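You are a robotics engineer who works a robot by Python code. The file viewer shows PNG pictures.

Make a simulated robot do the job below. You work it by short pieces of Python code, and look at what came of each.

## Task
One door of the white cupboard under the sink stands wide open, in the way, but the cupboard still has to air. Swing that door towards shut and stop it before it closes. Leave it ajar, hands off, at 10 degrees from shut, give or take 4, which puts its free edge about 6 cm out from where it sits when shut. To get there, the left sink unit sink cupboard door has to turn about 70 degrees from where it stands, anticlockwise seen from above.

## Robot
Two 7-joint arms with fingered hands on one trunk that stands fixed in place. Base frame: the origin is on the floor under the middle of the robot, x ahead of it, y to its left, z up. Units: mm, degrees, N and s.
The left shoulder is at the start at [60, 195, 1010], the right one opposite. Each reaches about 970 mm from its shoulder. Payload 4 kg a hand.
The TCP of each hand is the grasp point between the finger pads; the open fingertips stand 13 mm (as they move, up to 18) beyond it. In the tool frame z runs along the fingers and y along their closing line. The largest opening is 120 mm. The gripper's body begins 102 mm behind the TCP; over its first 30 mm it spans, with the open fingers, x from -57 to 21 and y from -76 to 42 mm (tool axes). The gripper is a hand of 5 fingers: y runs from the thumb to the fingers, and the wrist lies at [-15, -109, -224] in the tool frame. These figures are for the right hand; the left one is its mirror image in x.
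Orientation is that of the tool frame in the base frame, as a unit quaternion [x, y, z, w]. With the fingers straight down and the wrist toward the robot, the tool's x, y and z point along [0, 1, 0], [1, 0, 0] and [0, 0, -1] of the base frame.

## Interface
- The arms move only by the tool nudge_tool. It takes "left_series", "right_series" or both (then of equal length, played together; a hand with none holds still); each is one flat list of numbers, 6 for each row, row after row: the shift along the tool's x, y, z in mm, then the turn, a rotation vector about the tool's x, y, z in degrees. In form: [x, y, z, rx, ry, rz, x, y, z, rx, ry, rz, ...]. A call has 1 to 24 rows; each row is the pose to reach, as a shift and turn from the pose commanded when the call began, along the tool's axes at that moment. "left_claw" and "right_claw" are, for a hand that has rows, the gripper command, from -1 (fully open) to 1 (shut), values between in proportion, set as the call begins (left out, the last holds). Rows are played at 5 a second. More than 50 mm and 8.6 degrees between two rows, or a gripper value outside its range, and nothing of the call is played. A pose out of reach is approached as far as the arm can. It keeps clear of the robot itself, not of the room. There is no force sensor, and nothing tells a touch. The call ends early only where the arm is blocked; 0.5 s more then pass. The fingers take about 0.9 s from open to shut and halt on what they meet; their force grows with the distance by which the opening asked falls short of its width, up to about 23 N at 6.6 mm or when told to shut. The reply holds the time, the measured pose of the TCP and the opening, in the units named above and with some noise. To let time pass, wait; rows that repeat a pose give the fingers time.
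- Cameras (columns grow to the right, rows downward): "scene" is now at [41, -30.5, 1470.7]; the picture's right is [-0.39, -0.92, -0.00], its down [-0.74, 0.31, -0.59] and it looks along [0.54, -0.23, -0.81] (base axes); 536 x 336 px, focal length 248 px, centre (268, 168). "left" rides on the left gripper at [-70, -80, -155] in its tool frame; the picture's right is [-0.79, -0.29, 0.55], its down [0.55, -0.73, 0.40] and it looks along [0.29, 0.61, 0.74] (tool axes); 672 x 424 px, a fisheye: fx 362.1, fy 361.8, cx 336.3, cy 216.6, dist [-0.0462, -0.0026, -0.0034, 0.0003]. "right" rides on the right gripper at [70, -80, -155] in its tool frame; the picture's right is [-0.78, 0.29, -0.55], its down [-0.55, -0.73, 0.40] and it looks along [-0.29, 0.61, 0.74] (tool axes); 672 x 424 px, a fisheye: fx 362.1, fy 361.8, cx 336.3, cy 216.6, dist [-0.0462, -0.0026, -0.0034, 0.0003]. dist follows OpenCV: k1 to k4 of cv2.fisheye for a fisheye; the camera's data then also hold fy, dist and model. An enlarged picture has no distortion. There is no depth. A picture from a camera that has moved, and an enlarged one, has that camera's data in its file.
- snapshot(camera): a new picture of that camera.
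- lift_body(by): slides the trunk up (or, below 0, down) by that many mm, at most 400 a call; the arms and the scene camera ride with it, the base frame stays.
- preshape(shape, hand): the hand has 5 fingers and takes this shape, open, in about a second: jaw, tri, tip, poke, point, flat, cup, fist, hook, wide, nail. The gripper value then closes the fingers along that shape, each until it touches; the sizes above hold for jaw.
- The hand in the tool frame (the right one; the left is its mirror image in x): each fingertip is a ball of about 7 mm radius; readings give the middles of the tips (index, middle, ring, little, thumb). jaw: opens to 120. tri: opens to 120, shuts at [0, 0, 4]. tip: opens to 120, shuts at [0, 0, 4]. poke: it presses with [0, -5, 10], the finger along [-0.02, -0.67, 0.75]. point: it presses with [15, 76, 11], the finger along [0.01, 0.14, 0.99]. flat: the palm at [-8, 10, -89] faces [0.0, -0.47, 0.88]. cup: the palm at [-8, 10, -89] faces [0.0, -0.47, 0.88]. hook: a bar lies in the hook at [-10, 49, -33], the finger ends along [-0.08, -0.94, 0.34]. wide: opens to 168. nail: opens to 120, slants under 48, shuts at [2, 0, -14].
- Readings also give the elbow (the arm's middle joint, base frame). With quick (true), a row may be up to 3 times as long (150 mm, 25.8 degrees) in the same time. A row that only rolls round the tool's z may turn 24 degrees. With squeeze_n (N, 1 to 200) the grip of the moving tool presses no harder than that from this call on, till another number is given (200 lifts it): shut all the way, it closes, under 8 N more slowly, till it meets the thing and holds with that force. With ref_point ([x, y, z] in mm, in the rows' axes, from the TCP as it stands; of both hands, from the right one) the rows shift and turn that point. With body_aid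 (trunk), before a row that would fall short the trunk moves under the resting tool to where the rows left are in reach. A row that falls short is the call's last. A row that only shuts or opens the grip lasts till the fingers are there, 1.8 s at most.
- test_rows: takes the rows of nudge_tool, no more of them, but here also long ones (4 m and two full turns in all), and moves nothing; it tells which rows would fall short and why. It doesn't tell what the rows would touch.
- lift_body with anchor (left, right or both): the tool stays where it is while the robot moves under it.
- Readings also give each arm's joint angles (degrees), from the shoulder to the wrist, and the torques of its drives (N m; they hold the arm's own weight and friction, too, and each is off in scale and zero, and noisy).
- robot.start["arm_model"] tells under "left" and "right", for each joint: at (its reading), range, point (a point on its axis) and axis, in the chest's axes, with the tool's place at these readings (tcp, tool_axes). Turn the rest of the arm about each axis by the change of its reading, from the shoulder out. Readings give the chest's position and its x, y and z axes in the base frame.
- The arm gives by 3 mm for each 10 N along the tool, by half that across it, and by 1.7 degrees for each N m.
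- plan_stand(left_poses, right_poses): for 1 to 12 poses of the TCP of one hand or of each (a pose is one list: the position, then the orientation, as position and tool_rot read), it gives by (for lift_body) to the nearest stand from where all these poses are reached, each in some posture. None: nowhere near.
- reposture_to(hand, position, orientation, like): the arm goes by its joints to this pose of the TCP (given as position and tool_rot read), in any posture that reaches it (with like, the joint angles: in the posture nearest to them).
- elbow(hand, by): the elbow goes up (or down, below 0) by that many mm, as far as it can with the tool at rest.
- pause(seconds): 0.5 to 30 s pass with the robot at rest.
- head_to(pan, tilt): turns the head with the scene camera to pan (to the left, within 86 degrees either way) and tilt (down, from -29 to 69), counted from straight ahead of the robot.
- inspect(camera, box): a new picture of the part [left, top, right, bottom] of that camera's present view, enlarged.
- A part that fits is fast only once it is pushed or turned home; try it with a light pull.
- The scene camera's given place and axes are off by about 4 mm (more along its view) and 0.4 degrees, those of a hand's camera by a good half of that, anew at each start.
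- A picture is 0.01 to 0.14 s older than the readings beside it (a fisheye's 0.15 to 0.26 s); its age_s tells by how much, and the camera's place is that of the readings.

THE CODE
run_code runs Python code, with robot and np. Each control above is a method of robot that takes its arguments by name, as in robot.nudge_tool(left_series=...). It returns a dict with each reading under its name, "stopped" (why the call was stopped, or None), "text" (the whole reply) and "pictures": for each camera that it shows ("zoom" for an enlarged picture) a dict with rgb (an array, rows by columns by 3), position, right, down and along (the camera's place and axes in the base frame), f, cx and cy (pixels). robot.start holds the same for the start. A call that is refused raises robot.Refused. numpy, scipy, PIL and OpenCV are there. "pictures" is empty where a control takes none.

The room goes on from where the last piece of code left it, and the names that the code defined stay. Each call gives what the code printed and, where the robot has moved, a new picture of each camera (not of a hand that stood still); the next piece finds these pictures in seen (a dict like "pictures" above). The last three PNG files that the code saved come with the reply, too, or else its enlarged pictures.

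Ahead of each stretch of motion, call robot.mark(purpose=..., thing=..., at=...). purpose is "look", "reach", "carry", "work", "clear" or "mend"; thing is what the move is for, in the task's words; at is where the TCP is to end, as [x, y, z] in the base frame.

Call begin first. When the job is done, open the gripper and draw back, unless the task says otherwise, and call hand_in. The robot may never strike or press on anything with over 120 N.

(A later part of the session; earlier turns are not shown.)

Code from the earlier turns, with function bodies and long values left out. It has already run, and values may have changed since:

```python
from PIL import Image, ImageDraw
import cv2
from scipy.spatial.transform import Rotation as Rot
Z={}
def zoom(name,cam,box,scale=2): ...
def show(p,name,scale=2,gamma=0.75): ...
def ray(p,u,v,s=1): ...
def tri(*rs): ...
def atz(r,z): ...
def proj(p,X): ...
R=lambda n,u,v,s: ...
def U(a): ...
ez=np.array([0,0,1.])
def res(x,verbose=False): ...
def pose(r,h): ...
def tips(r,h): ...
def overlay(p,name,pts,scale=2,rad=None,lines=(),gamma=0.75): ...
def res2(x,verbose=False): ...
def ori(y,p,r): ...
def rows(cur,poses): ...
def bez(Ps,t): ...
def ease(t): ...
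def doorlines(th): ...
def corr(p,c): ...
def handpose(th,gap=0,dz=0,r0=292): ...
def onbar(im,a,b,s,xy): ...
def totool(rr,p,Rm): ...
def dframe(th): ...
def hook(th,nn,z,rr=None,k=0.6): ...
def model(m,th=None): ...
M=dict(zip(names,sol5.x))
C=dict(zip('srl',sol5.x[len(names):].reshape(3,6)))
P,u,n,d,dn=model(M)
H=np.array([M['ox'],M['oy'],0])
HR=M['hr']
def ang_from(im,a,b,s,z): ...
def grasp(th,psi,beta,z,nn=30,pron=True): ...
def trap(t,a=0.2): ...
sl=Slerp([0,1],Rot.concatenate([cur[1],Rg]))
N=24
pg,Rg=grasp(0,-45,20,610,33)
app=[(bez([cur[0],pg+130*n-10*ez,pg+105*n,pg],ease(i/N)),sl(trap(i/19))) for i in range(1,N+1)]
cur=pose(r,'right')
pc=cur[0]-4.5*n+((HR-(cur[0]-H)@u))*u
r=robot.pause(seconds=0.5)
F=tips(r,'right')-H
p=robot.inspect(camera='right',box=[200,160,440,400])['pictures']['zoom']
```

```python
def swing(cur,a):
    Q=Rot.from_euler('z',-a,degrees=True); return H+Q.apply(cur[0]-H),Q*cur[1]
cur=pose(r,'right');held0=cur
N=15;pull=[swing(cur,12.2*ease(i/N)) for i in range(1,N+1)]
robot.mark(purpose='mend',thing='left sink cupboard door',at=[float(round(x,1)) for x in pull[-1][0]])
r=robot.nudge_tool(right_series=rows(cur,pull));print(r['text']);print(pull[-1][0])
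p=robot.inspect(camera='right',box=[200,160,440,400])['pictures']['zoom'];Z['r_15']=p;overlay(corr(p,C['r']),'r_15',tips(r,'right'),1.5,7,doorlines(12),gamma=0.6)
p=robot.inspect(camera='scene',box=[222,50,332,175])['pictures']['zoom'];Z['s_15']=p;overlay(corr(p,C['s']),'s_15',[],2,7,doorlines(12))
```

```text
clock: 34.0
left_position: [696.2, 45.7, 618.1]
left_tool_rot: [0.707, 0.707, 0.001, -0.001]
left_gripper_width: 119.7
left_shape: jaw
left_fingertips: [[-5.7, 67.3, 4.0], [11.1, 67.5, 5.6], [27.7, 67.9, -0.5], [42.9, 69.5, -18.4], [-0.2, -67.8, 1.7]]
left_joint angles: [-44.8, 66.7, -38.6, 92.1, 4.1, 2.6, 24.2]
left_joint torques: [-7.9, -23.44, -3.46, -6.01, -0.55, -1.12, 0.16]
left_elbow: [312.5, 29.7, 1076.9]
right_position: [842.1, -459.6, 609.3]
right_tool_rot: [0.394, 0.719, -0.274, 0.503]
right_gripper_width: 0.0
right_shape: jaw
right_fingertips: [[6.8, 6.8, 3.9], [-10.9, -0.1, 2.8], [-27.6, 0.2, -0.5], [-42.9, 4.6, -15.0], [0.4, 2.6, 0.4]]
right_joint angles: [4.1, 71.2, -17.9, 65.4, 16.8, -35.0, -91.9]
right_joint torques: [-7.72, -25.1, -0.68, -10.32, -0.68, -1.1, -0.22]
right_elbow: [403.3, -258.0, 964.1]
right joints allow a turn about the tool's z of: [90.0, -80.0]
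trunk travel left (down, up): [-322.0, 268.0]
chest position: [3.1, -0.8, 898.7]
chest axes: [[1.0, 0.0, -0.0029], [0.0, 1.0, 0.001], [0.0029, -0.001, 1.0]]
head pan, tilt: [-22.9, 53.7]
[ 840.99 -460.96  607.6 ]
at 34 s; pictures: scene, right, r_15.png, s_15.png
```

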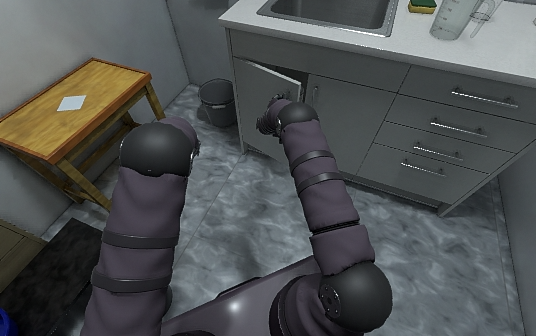

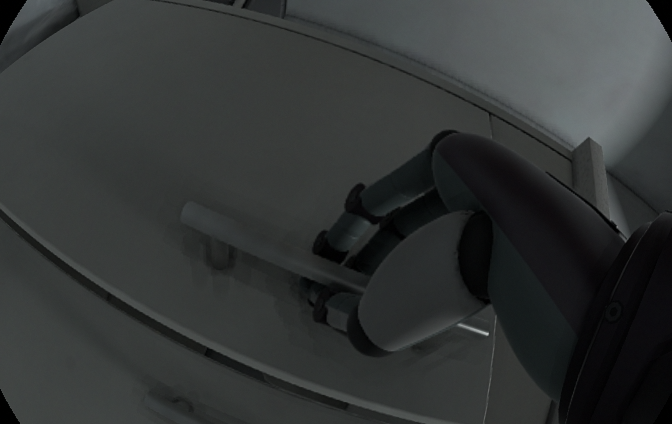

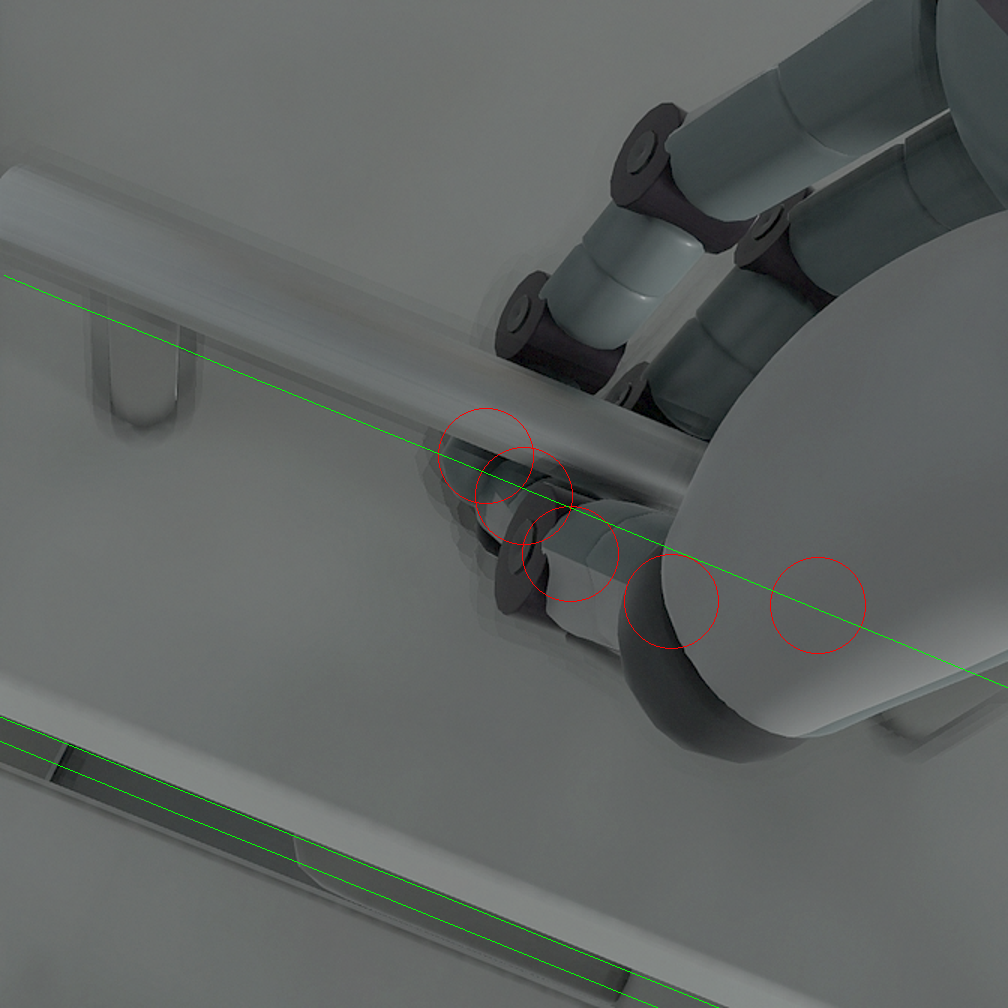

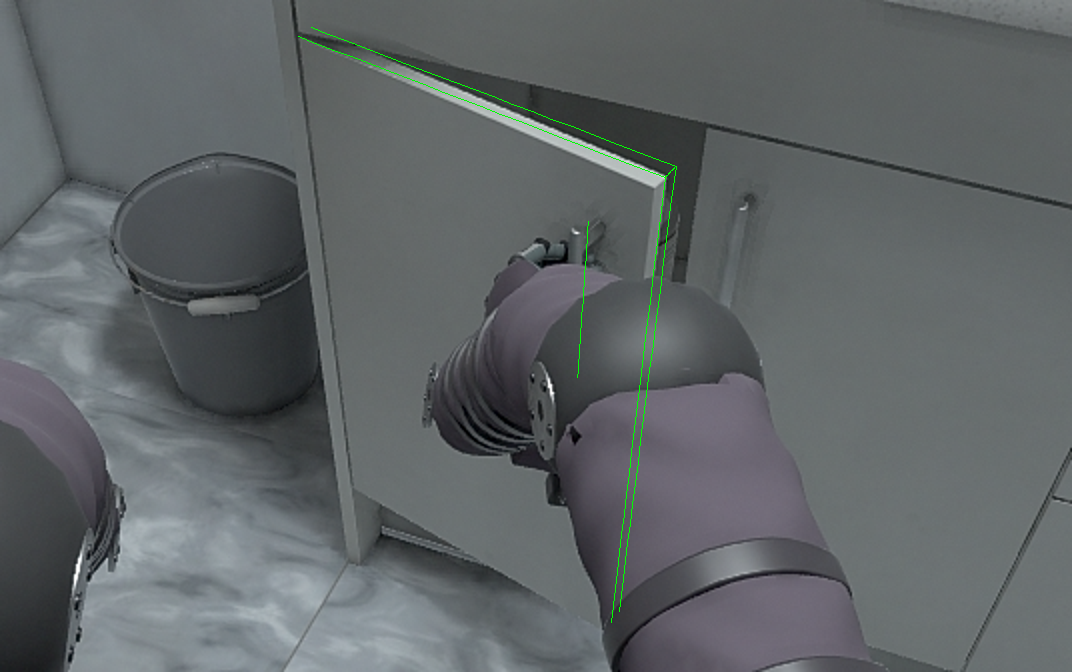

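```python
p=robot.inspect(camera='scene',box=[270,55,326,111])['pictures']['zoom'];Z['s_16']=p;show(p,'s_16',3)
p=robot.inspect(camera='scene',box=[220,40,276,96])['pictures']['zoom'];Z['s_17']=p;show(p,'s_17',2)
print('free top corner',ang_from('s_15',655,189,2,M['ztop']),'neighbour corner',ang_from('s_15',707,128,2,M['ztop']),'bar top',ang_from('s_15',577,231,2,M['hz1']))
F=tips(r,'right')-H;d,dn=dframe(14.3);print('tips r',F@d,'n',F@dn,'z',F[:,2])
```

```text
free top corner (np.float64(14.817791080624838), np.float64(365.37263685955935)) neighbour corner (np.float64(0.07978961341734236), np.float64(367.50098118338127)) bar top (np.float64(21.73668814128305), np.float64(323.75103881265875))
tips r [314.18 320.95 320.61 316.53 318.43] n [17.55 12.27  9.63 18.12 18.49] z [601.59 618.57 635.39 654.75 608.79]
at 34 s; pictures: s_16.png, s_17.png
```

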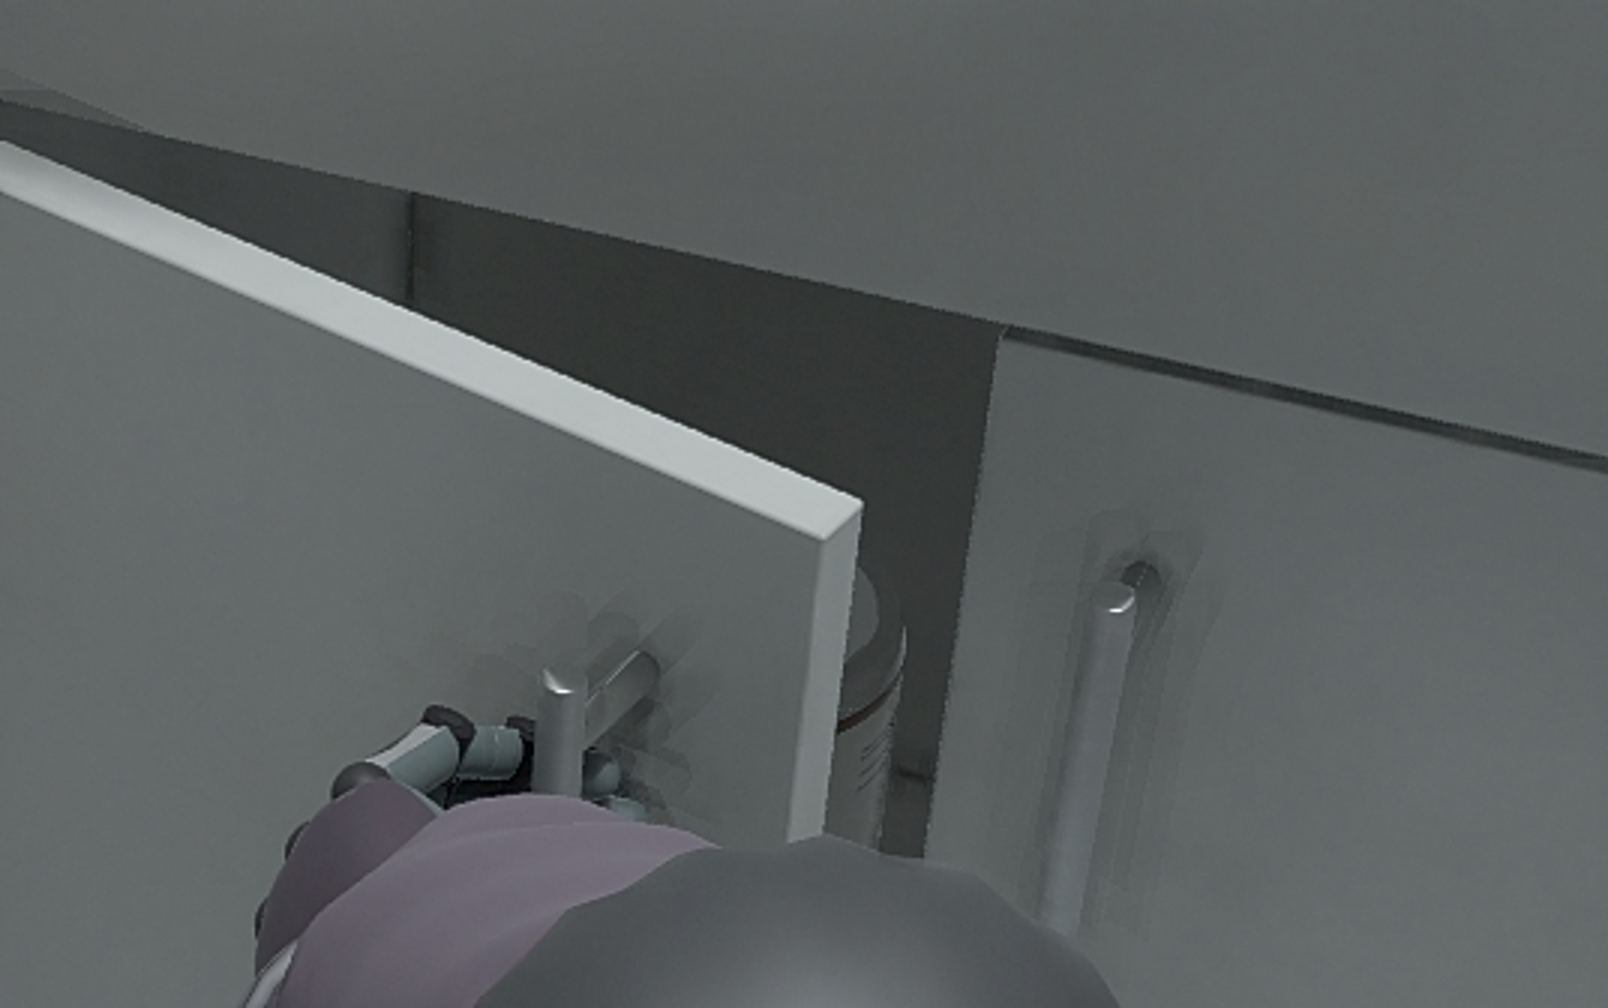

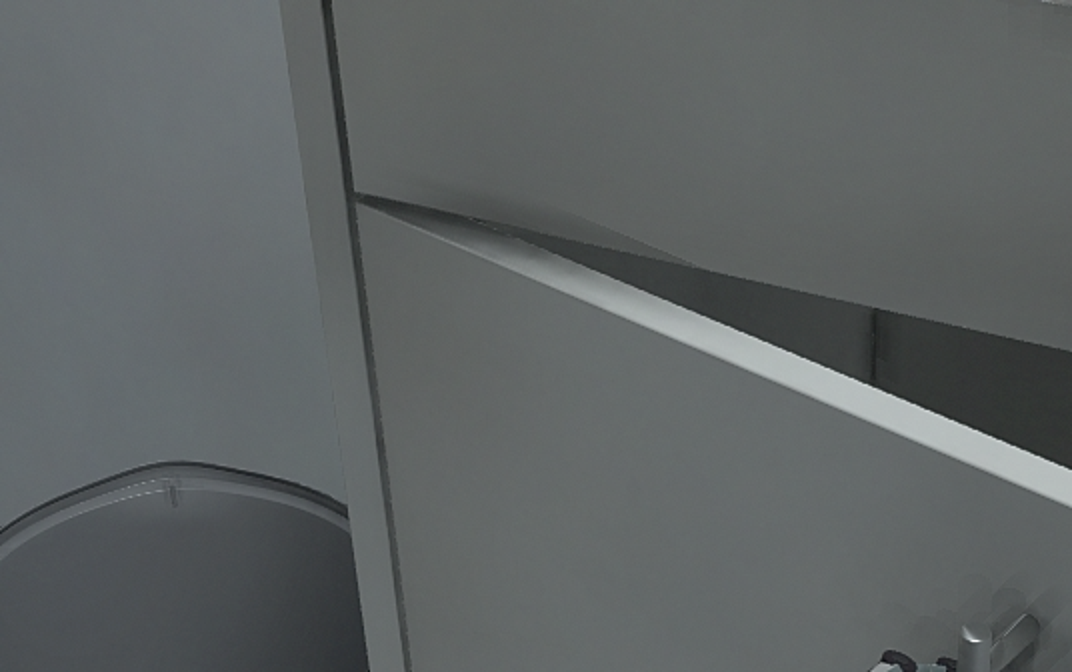

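```python
cur=pose(r,'right')
N=7;push=[swing(cur,-2.7*ease(i/N)) for i in range(1,N+1)]
robot.mark(purpose='work',thing='left sink cupboard door',at=[float(round(x,1)) for x in push[-1][0]])
r=robot.nudge_tool(right_series=rows(cur,push),right_claw=0.9);print(r['text']);print(push[-1][0])
def measure(nm):
    q=robot.inspect(camera='scene',box=[270,55,326,111]);p=q['pictures']['zoom'];Z[nm]=p
    im=Image.fromarray(p['rgb']).resize((1608,1008),Image.BICUBIC);D=ImageDraw.Draw(im)
    for th in(6,8,10,12,14):
        a=proj(corr(p,C['s']),H+M['W']*dframe(th)[0]+M['ztop']*ez)[0]*3
        D.ellipse([a[0]-3,a[1]-3,a[0]+3,a[1]+3],fill=(255,0,0));D.text((a[0]+8,a[1]),str(th),fill=(255,255,0))
    im.save(nm+'.png');return p
measure('s_18')
F=tips(r,'right')-H;d,dn=dframe(12);print('tips r',F@d,'n',F@dn,'z',F[:,2])
```

```text
clock: 36.0
left_position: [696.2, 45.7, 618.0]
left_tool_rot: [0.707, 0.707, 0.001, -0.001]
left_gripper_width: 119.7
left_shape: jaw
left_fingertips: [[-5.7, 67.3, 4.0], [11.1, 67.5, 5.6], [27.7, 67.9, -0.5], [42.9, 69.5, -18.4], [-0.2, -67.8, 1.7]]
left_joint angles: [-44.8, 66.8, -38.6, 92.1, 4.1, 2.6, 24.2]
left_joint torques: [-8.33, -22.66, -3.44, -6.2, -0.55, -1.08, 0.26]
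left_elbow: [312.5, 29.7, 1076.9]
right_position: [849.3, -472.4, 609.6]
right_tool_rot: [0.377, 0.727, -0.264, 0.51]
right_gripper_width: 6.4
right_shape: jaw
right_fingertips: [[6.6, 9.6, 3.1], [-11.1, 9.6, 4.6], [-26.9, 10.9, -0.3], [-43.2, 12.6, -15.3], [0.3, -10.6, 3.7]]
right_joint angles: [6.8, 71.4, -16.6, 64.0, 9.2, -33.9, -88.0]
right_joint torques: [-6.64, -26.53, 0.02, -9.92, -0.81, -1.34, -0.13]
right_elbow: [402.6, -269.5, 953.8]
right joints allow a turn about the tool's z of: [90.0, -80.0]
trunk travel left (down, up): [-322.0, 268.0]
chest position: [3.1, -0.8, 898.7]
chest axes: [[1.0, 0.0, -0.0029], [0.0, 1.0, 0.001], [0.0029, -0.001, 1.0]]
head pan, tilt: [-22.9, 53.7]
[ 849.41 -472.87  609.3 ]
tips r [311.37 311.11 309.79 308.42 331.46] n [16.55  9.11  8.39 16.99 13.1 ] z [602.35 618.48 635.   655.44 608.05]
at 36 s; pictures: scene, right, s_18.png
```

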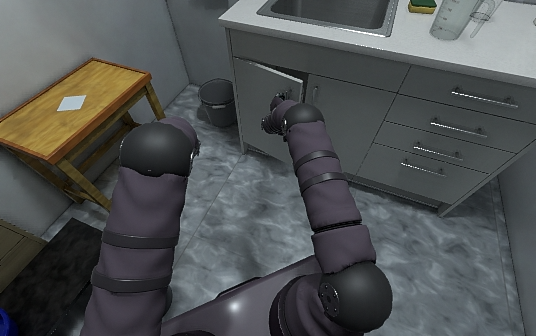

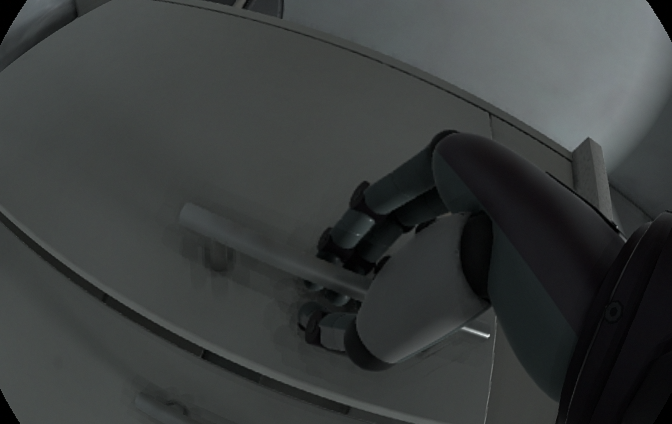

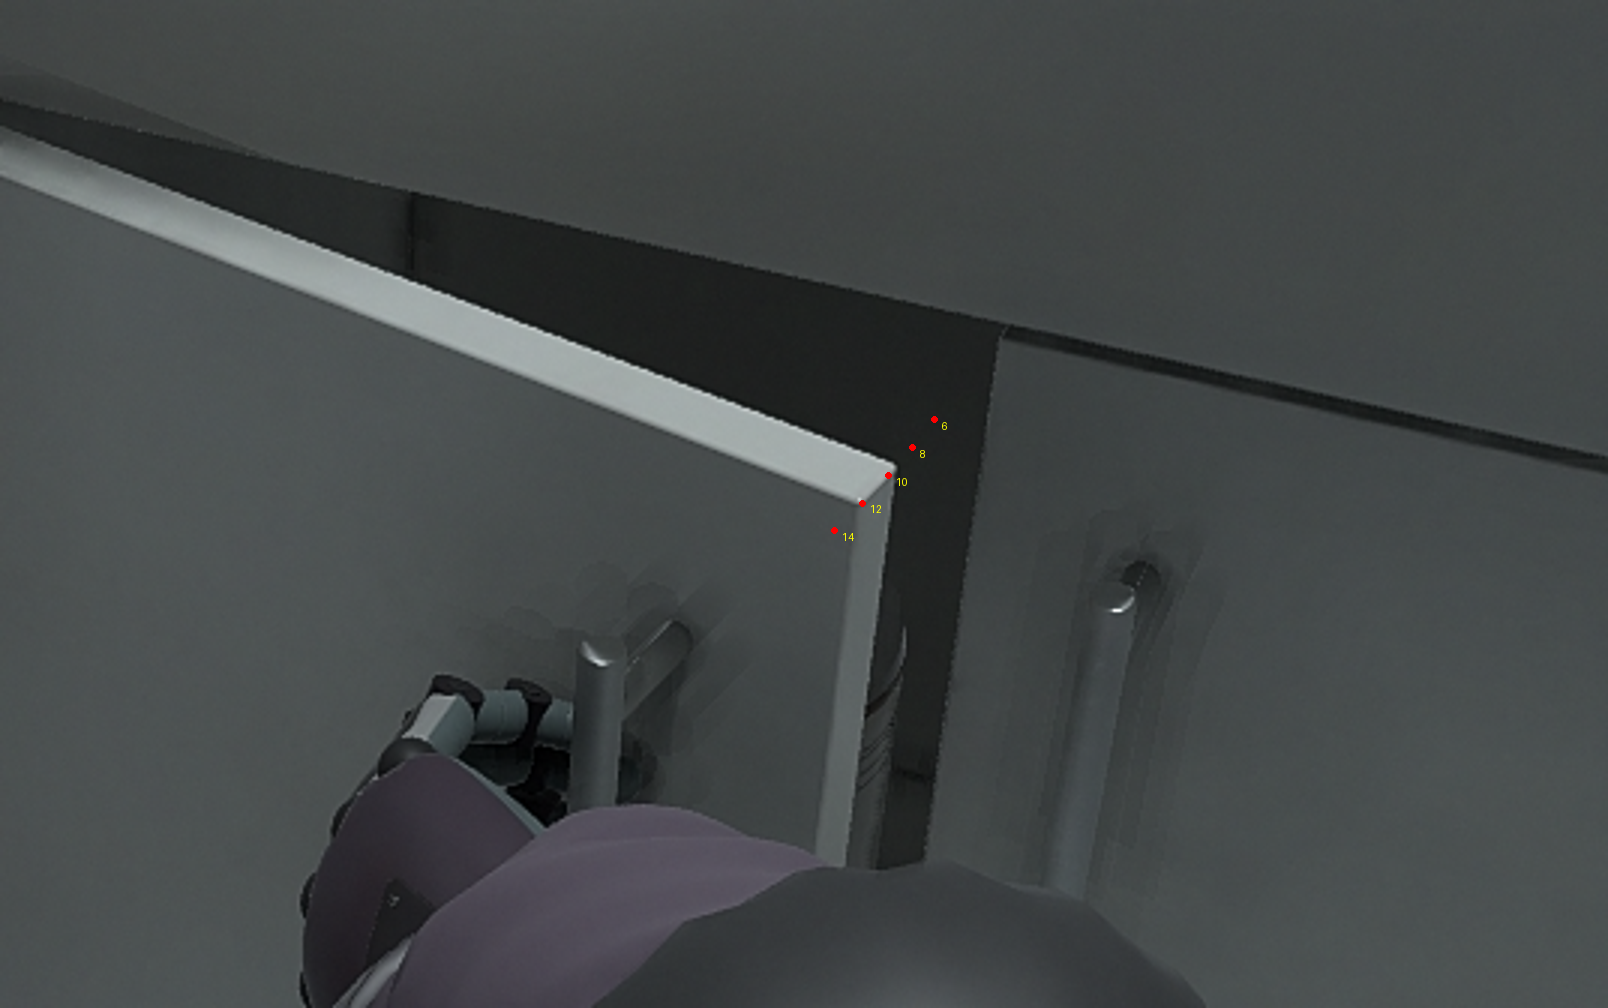

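```python
r=robot.pause(seconds=2);print(r['clock'],r['right_position'],r['right_gripper_width'])
p=measure('s_19')
def shift(a,b,box):
    g=lambda q:cv2.cvtColor(q['rgb'],cv2.COLOR_RGB2GRAY).astype(np.float32)[box[1]:box[3],box[0]:box[2]]
    return cv2.phaseCorrelate(g(a),g(b),cv2.createHanningWindow((box[2]-box[0],box[3]-box[1]),cv2.CV_32F))
print('door corner px shift',shift(Z['s_18'],Z['s_19'],(250,130,314,194)),'fixed corner',shift(Z['s_18'],Z['s_19'],(305,80,369,144)))
p=robot.inspect(camera='right',box=[200,160,440,400])['pictures']['zoom'];Z['r_19']=p;show(p,'r_19',1.5,0.6)
```

```text
38.0 [849.2, -472.6, 609.7] 6.4
door corner px shift ((0.10189275329146597, -0.25037680831741227), 1.0352121386677027) fixed corner ((-0.0610636763036112, 0.05212438076528514), 0.9845405463129282)
at 38 s; pictures: scene, s_19.png, r_19.png
```

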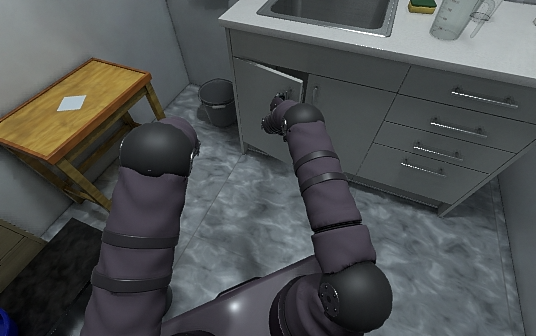

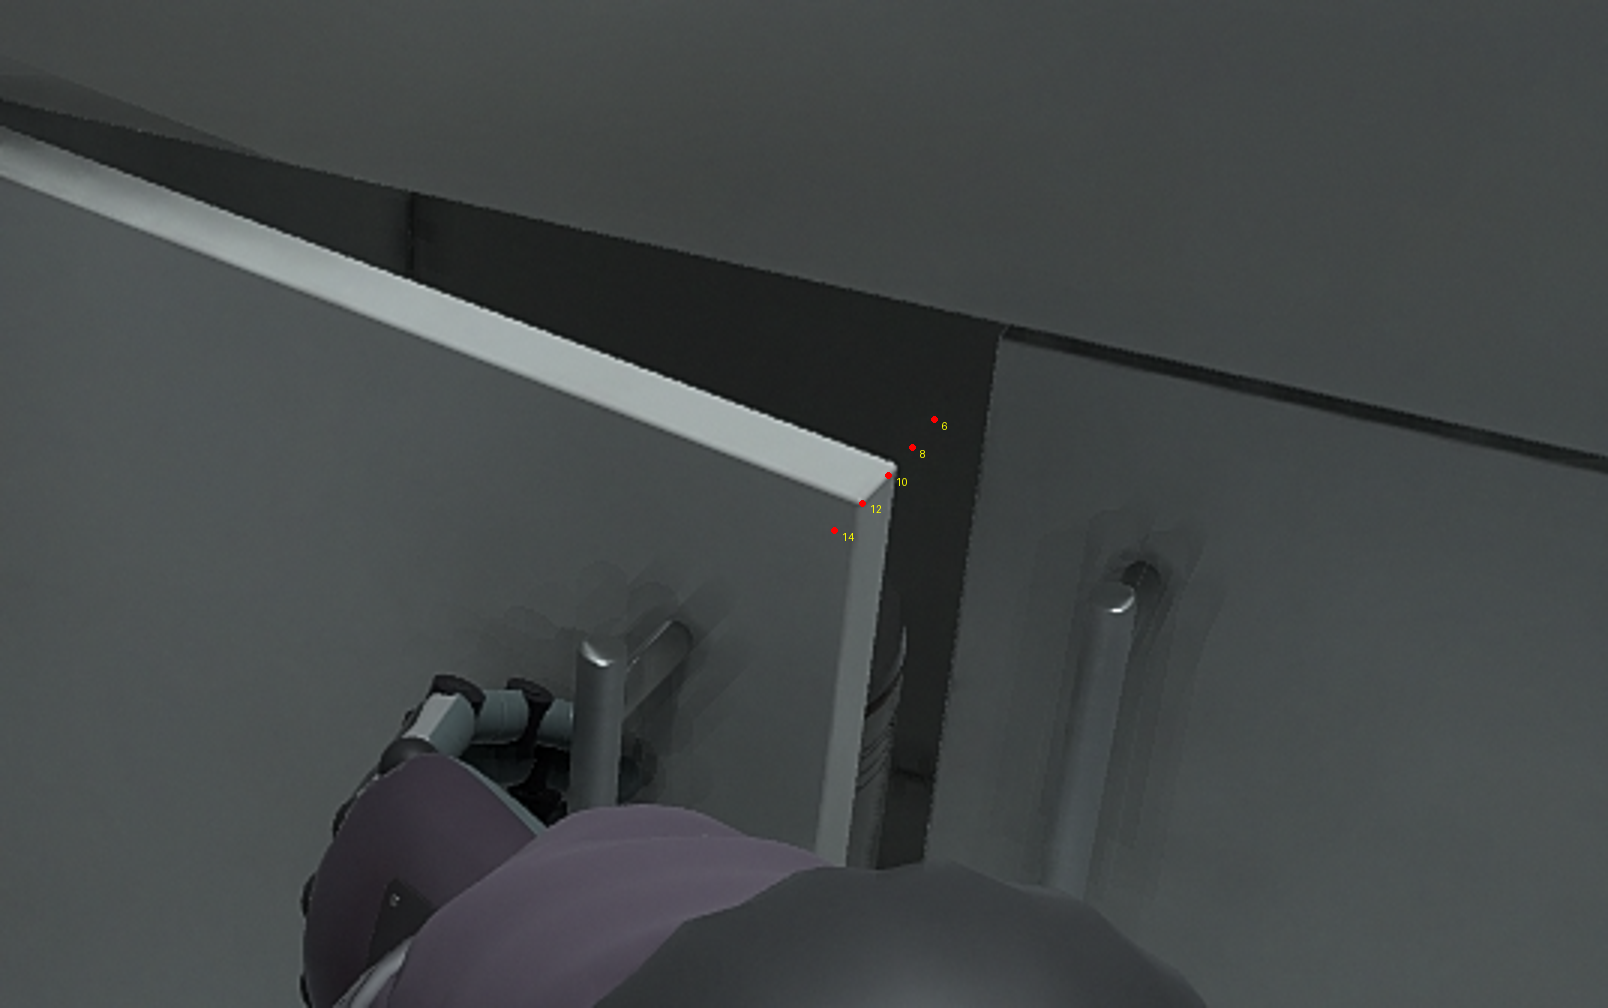

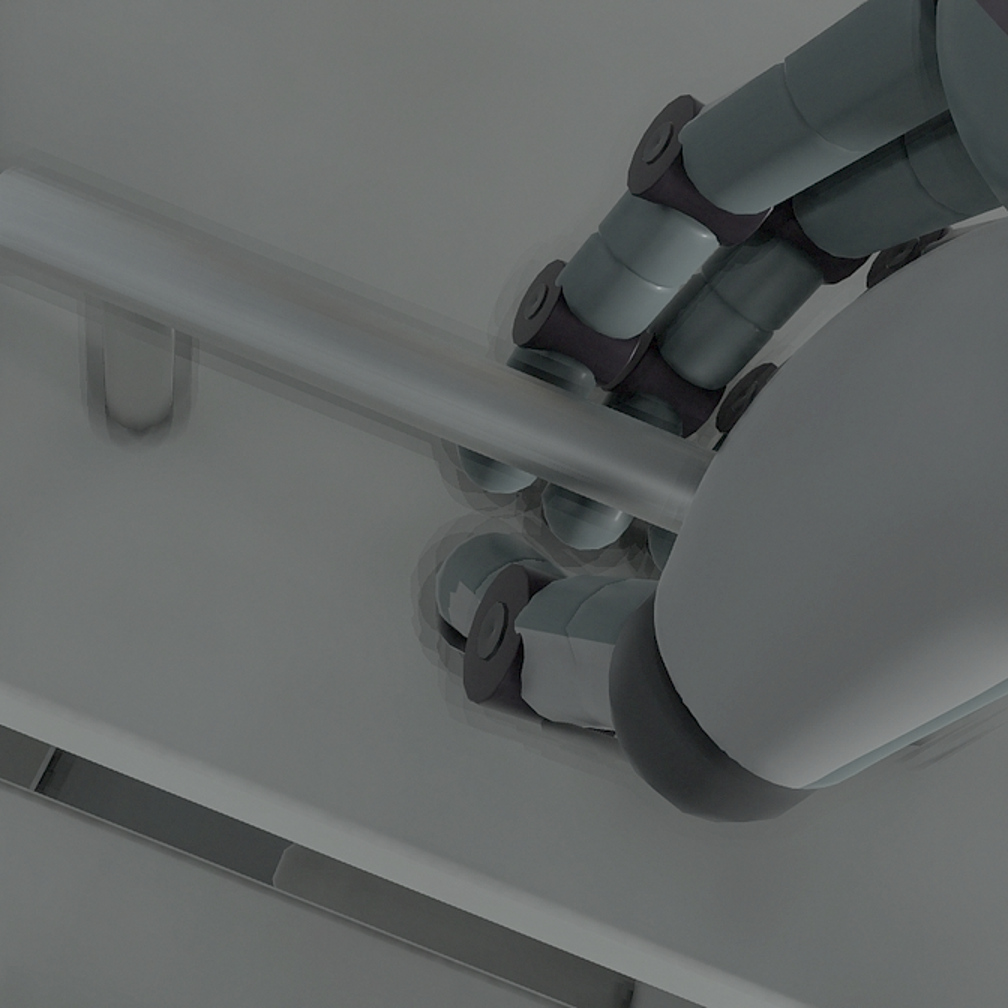

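```python
cur=pose(r,'right');d,dn=dframe(12)
pb=cur[0]+5*dn
robot.mark(purpose='clear',thing='left sink cupboard door',at=[float(round(x,1)) for x in pb])
r=robot.nudge_tool(right_series=rows(cur,[(cur[0]+2.5*dn,cur[1]),(pb,cur[1])]));print(r['clock'],r['right_position'],r['right_gripper_width'],r['stopped'])
F=tips(r,'right')-H;print('tips r',F@d,'n',F@dn)
p=measure('s_20')
print('door corner px shift',shift(Z['s_19'],Z['s_20'],(250,130,314,194)),'fixed corner',shift(Z['s_19'],Z['s_20'],(305,80,369,144)))
```

```text
38.7 [847.0, -469.8, 610.0] 6.4 None
tips r [311.86 311.62 310.34 309.03 331.96] n [20.   12.57 11.85 20.47 16.52]
door corner px shift ((-0.15194658464555744, -0.06810176993255368), 1.0034919768804684) fixed corner ((-0.021141185043170196, 0.05457458716691477), 0.9634968957398087)
at 39 s; pictures: scene, s_20.png
```

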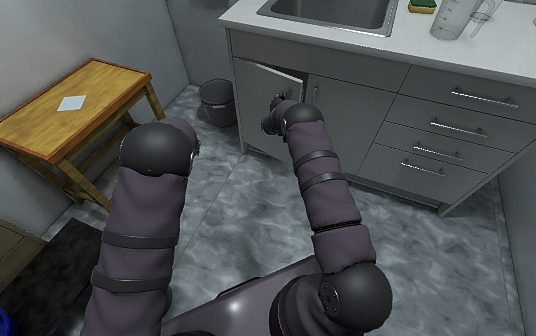

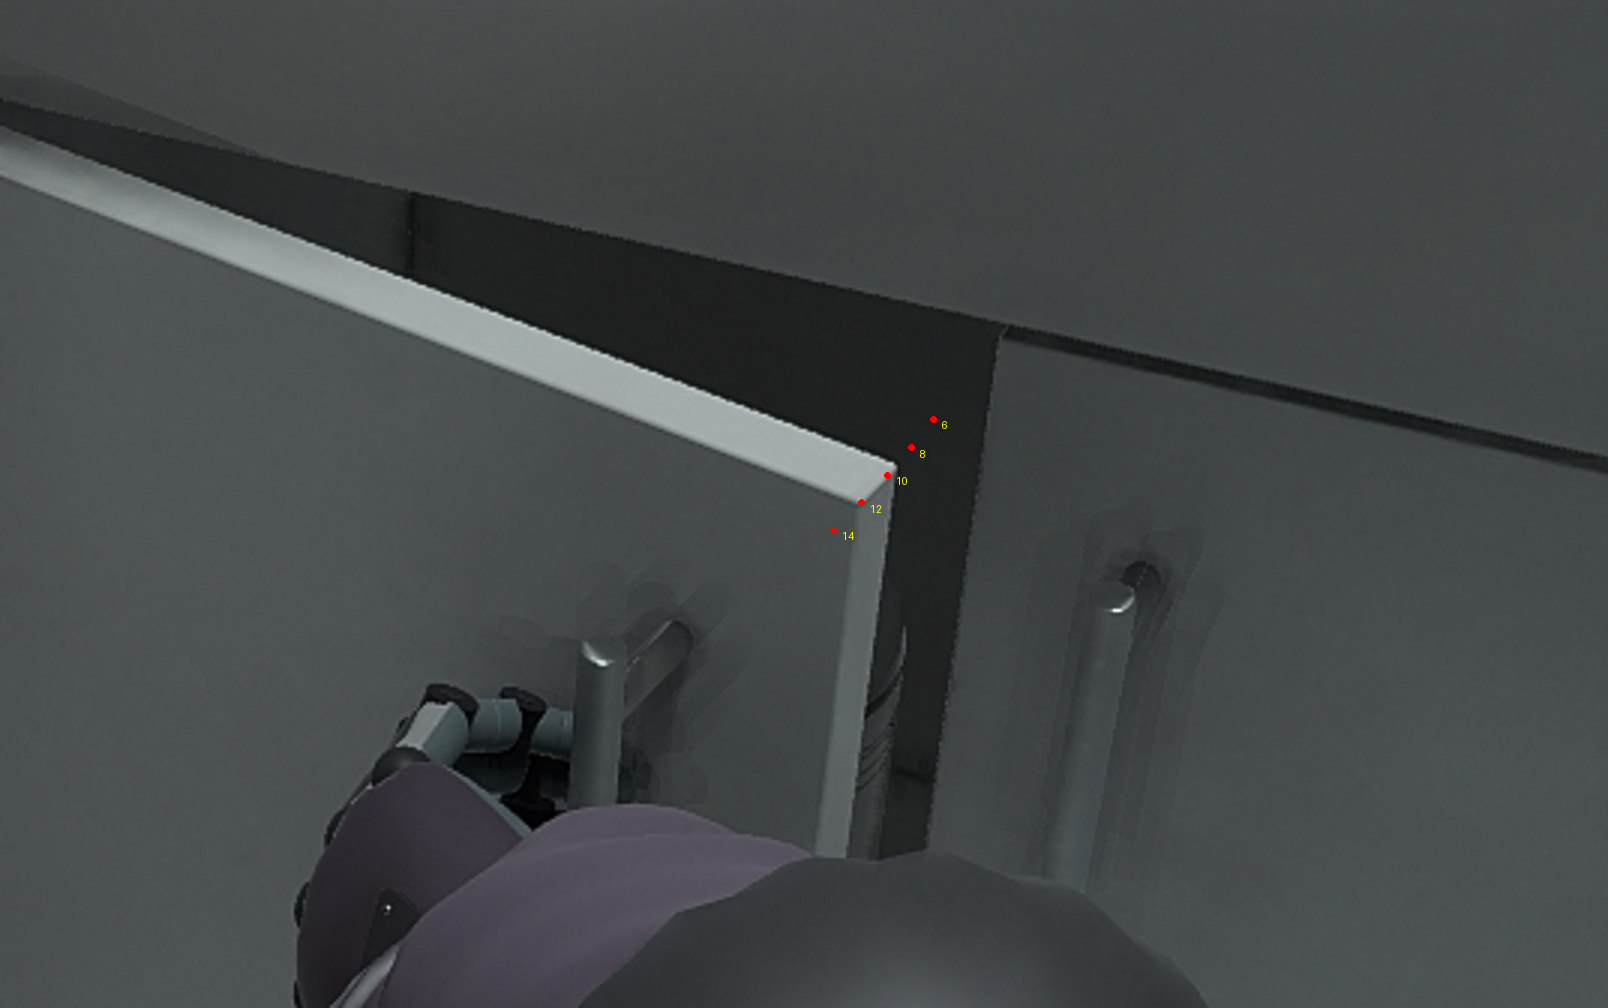

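```python
cur=pose(r,'right')
pf=cur[0]+165*dn+25*d
N=12
back=[cur,cur]+[(bez([cur[0],cur[0]+90*dn,pf],ease(i/N)),cur[1]) for i in range(1,N+1)]
t=robot.test_rows(right_series=rows(cur,back))['text'];print(t)
if 'every row is in reach' in t:
    robot.mark(purpose='clear',thing='left sink cupboard door',at=[float(round(x,1)) for x in pf])
    r=robot.nudge_tool(right_series=rows(cur,back),right_claw=-1);print(r['text'])
    p=measure('s_21')
    print('door corner px shift',shift(Z['s_20'],Z['s_21'],(250,130,314,194)),'fixed corner',shift(Z['s_20'],Z['s_21'],(305,80,369,144)))
```

```text
every row is in reach
right fingertips at the last pose, as now bent (base frame): [[744.0, -341.0, 602.0], [748.0, -346.0, 618.0], [749.0, -346.0, 635.0], [746.0, -338.0, 655.0], [728.0, -355.0, 608.0]]
clock: 46.9
left_position: [695.8, 45.8, 617.0]
left_tool_rot: [0.707, 0.707, 0.001, -0.001]
left_gripper_width: 119.7
left_shape: jaw
left_fingertips: [[-5.7, 67.3, 4.0], [11.1, 67.5, 5.6], [27.7, 67.9, -0.5], [42.9, 69.5, -18.4], [-0.2, -67.8, 1.7]]
left_joint angles: [-44.8, 66.9, -38.6, 92.0, 4.1, 2.5, 24.2]
left_joint torques: [-8.28, -22.68, -3.67, -5.75, -0.58, -1.06, 0.18]
left_elbow: [317.0, 26.9, 1080.2]
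right_position: [736.1, -345.8, 607.8]
right_tool_rot: [0.376, 0.727, -0.264, 0.51]
right_gripper_width: 112.4
right_shape: jaw
right_fingertips: [[6.4, 66.6, 3.3], [-11.2, 67.1, 5.0], [-28.0, 68.4, -0.1], [-43.1, 66.8, -17.0], [0.3, -68.2, 0.6]]
right_joint angles: [-6.0, 62.2, -14.8, 97.8, 19.5, -57.0, -91.5]
right_joint torques: [-6.15, -21.46, 0.64, -7.42, -0.42, -1.21, -0.18]
right_elbow: [388.3, -216.1, 1032.7]
right joints allow a turn about the tool's z of: [360.0, -50.0]
trunk travel left (down, up): [-322.0, 268.0]
chest position: [2.3, -1.2, 899.6]
chest axes: [[1.0, 0.0, -0.0027], [0.0, 1.0, 0.0007], [0.0027, -0.0007, 1.0]]
head pan, tilt: [-22.9, 53.7]
door corner px shift ((-0.024850764582240004, 1.5974780648257685), 0.978577193338424) fixed corner ((-0.19681655347260119, 1.2632440802911944), 0.9717330788262188)
at 47 s; pictures: scene, right, s_21.png
```

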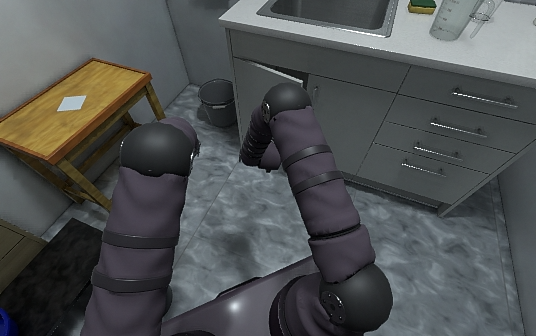

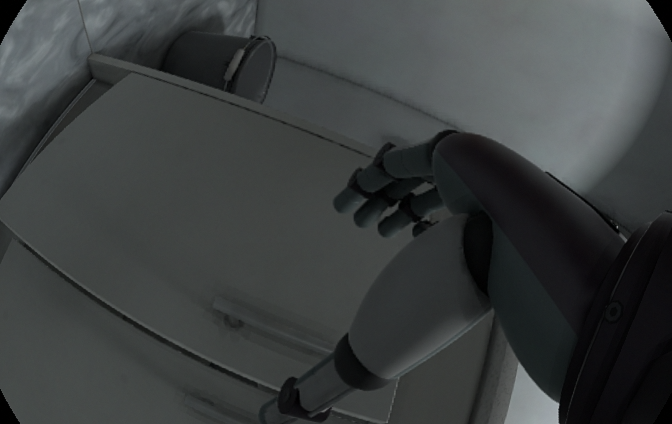

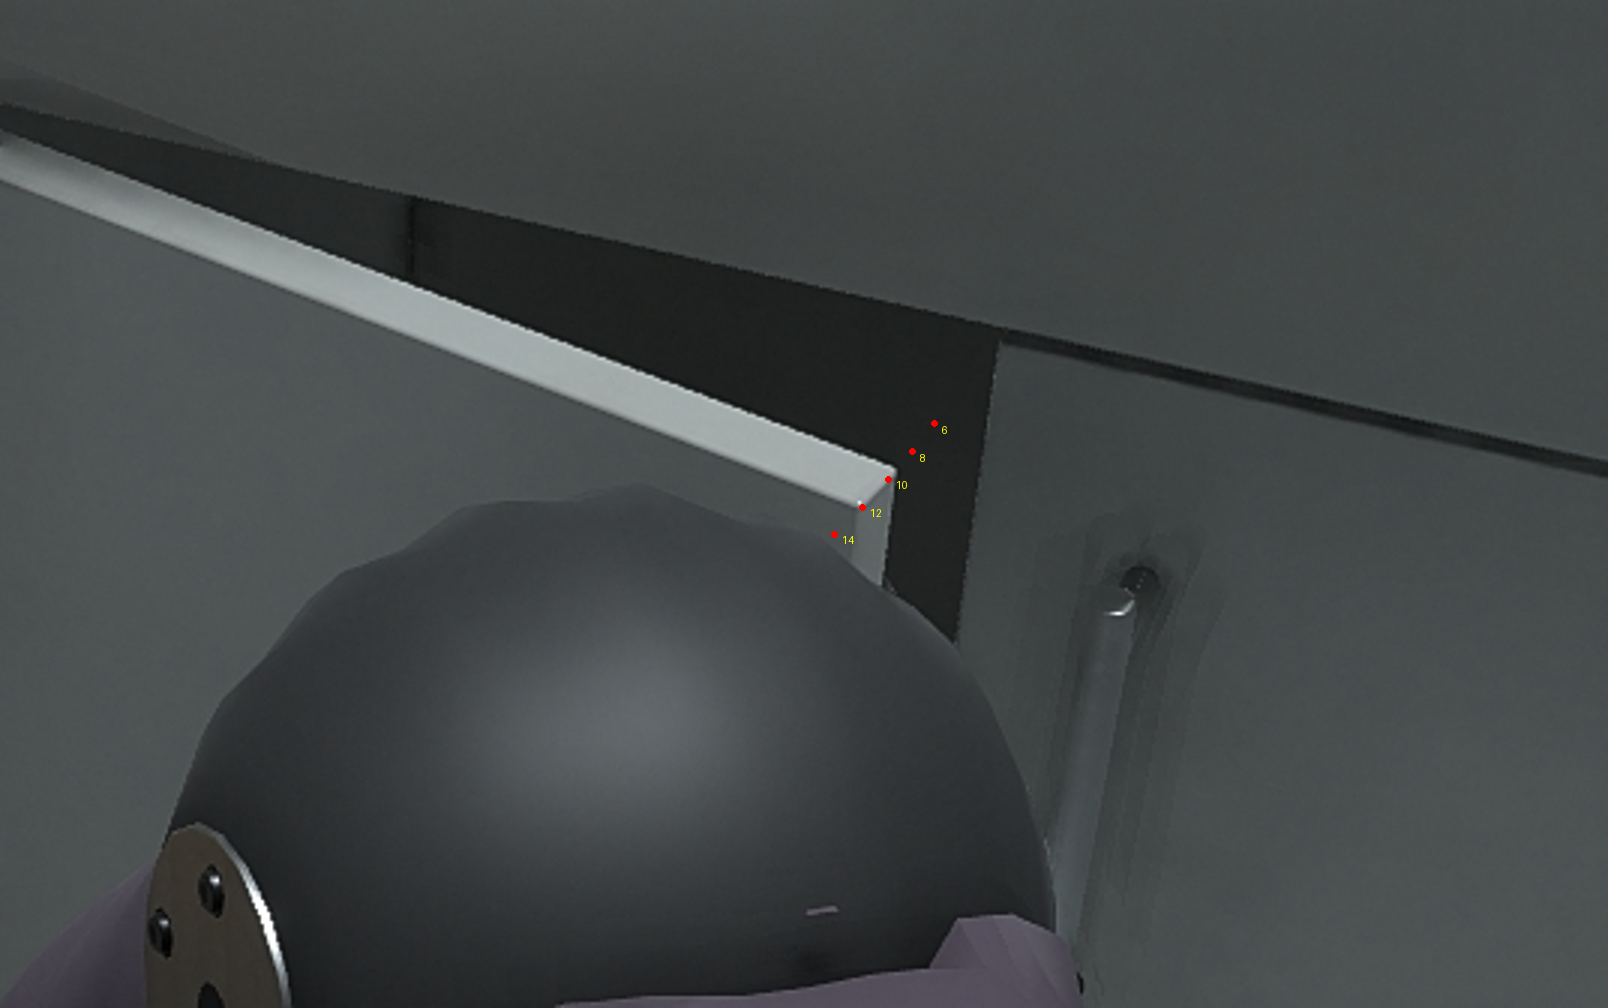

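```python
print('scene: free corner',ang_from('s_21',860,506,3,M['ztop']),'shut neighbour',ang_from('s_21',999,343,3,M['ztop']))
p=robot.snapshot(camera='right')['pictures']['right'];Z['r_22']=p
P12=model(M,12)[0]
overlay(corr(p,C['r']),'r_22',[model(M,t)[0]['hb'] for t in(6,10,14)],2,None,doorlines(12)+[(P12['bfo'],H+M['zbot']*ez)],gamma=0.55)
```

```text
scene: free corner (np.float64(11.996568478700814), np.float64(364.0903902205548)) shut neighbour (np.float64(0.12571144376873203), np.float64(367.6713257750096))
at 49 s; pictures: r_22.png
```

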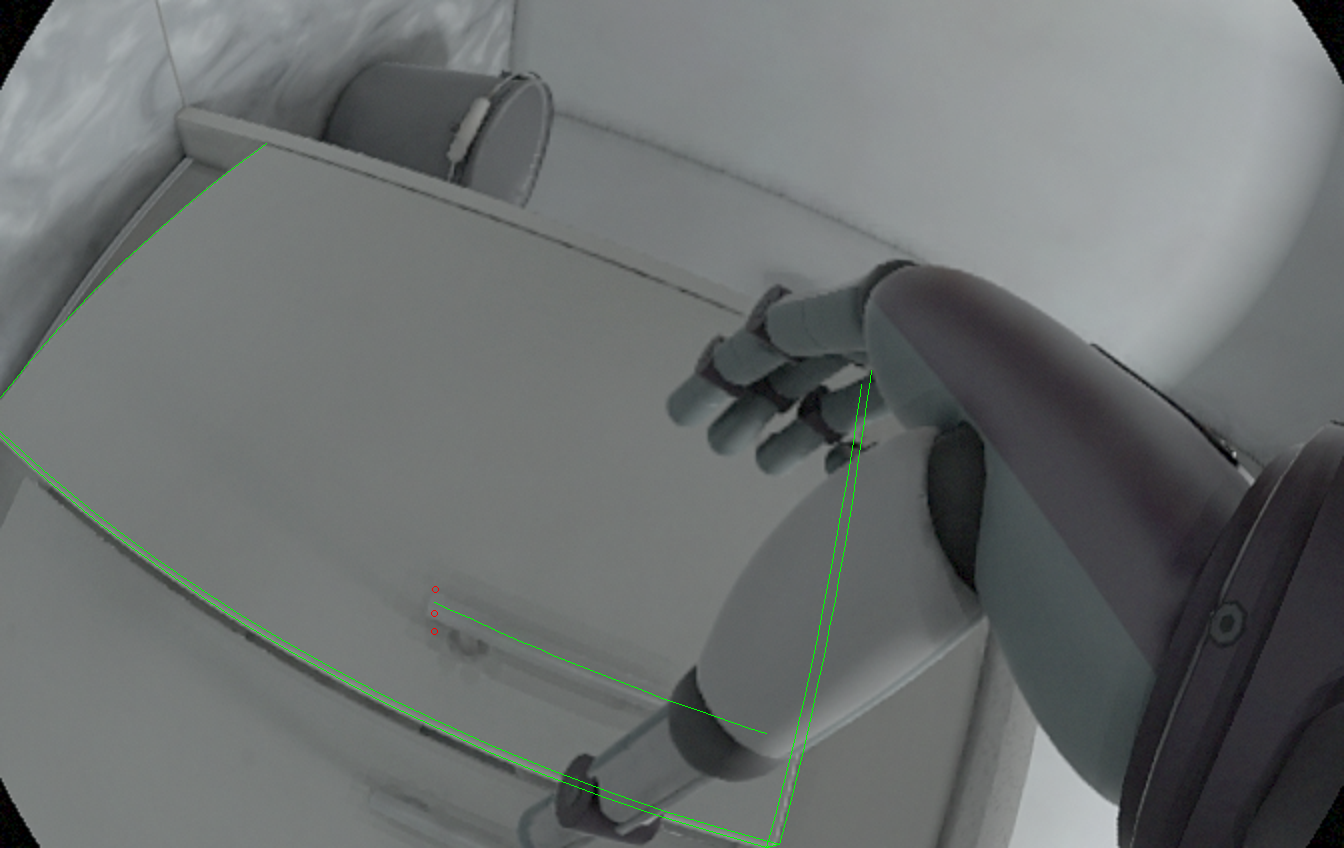

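Request:
hand_in()

```text
Handed in.
```

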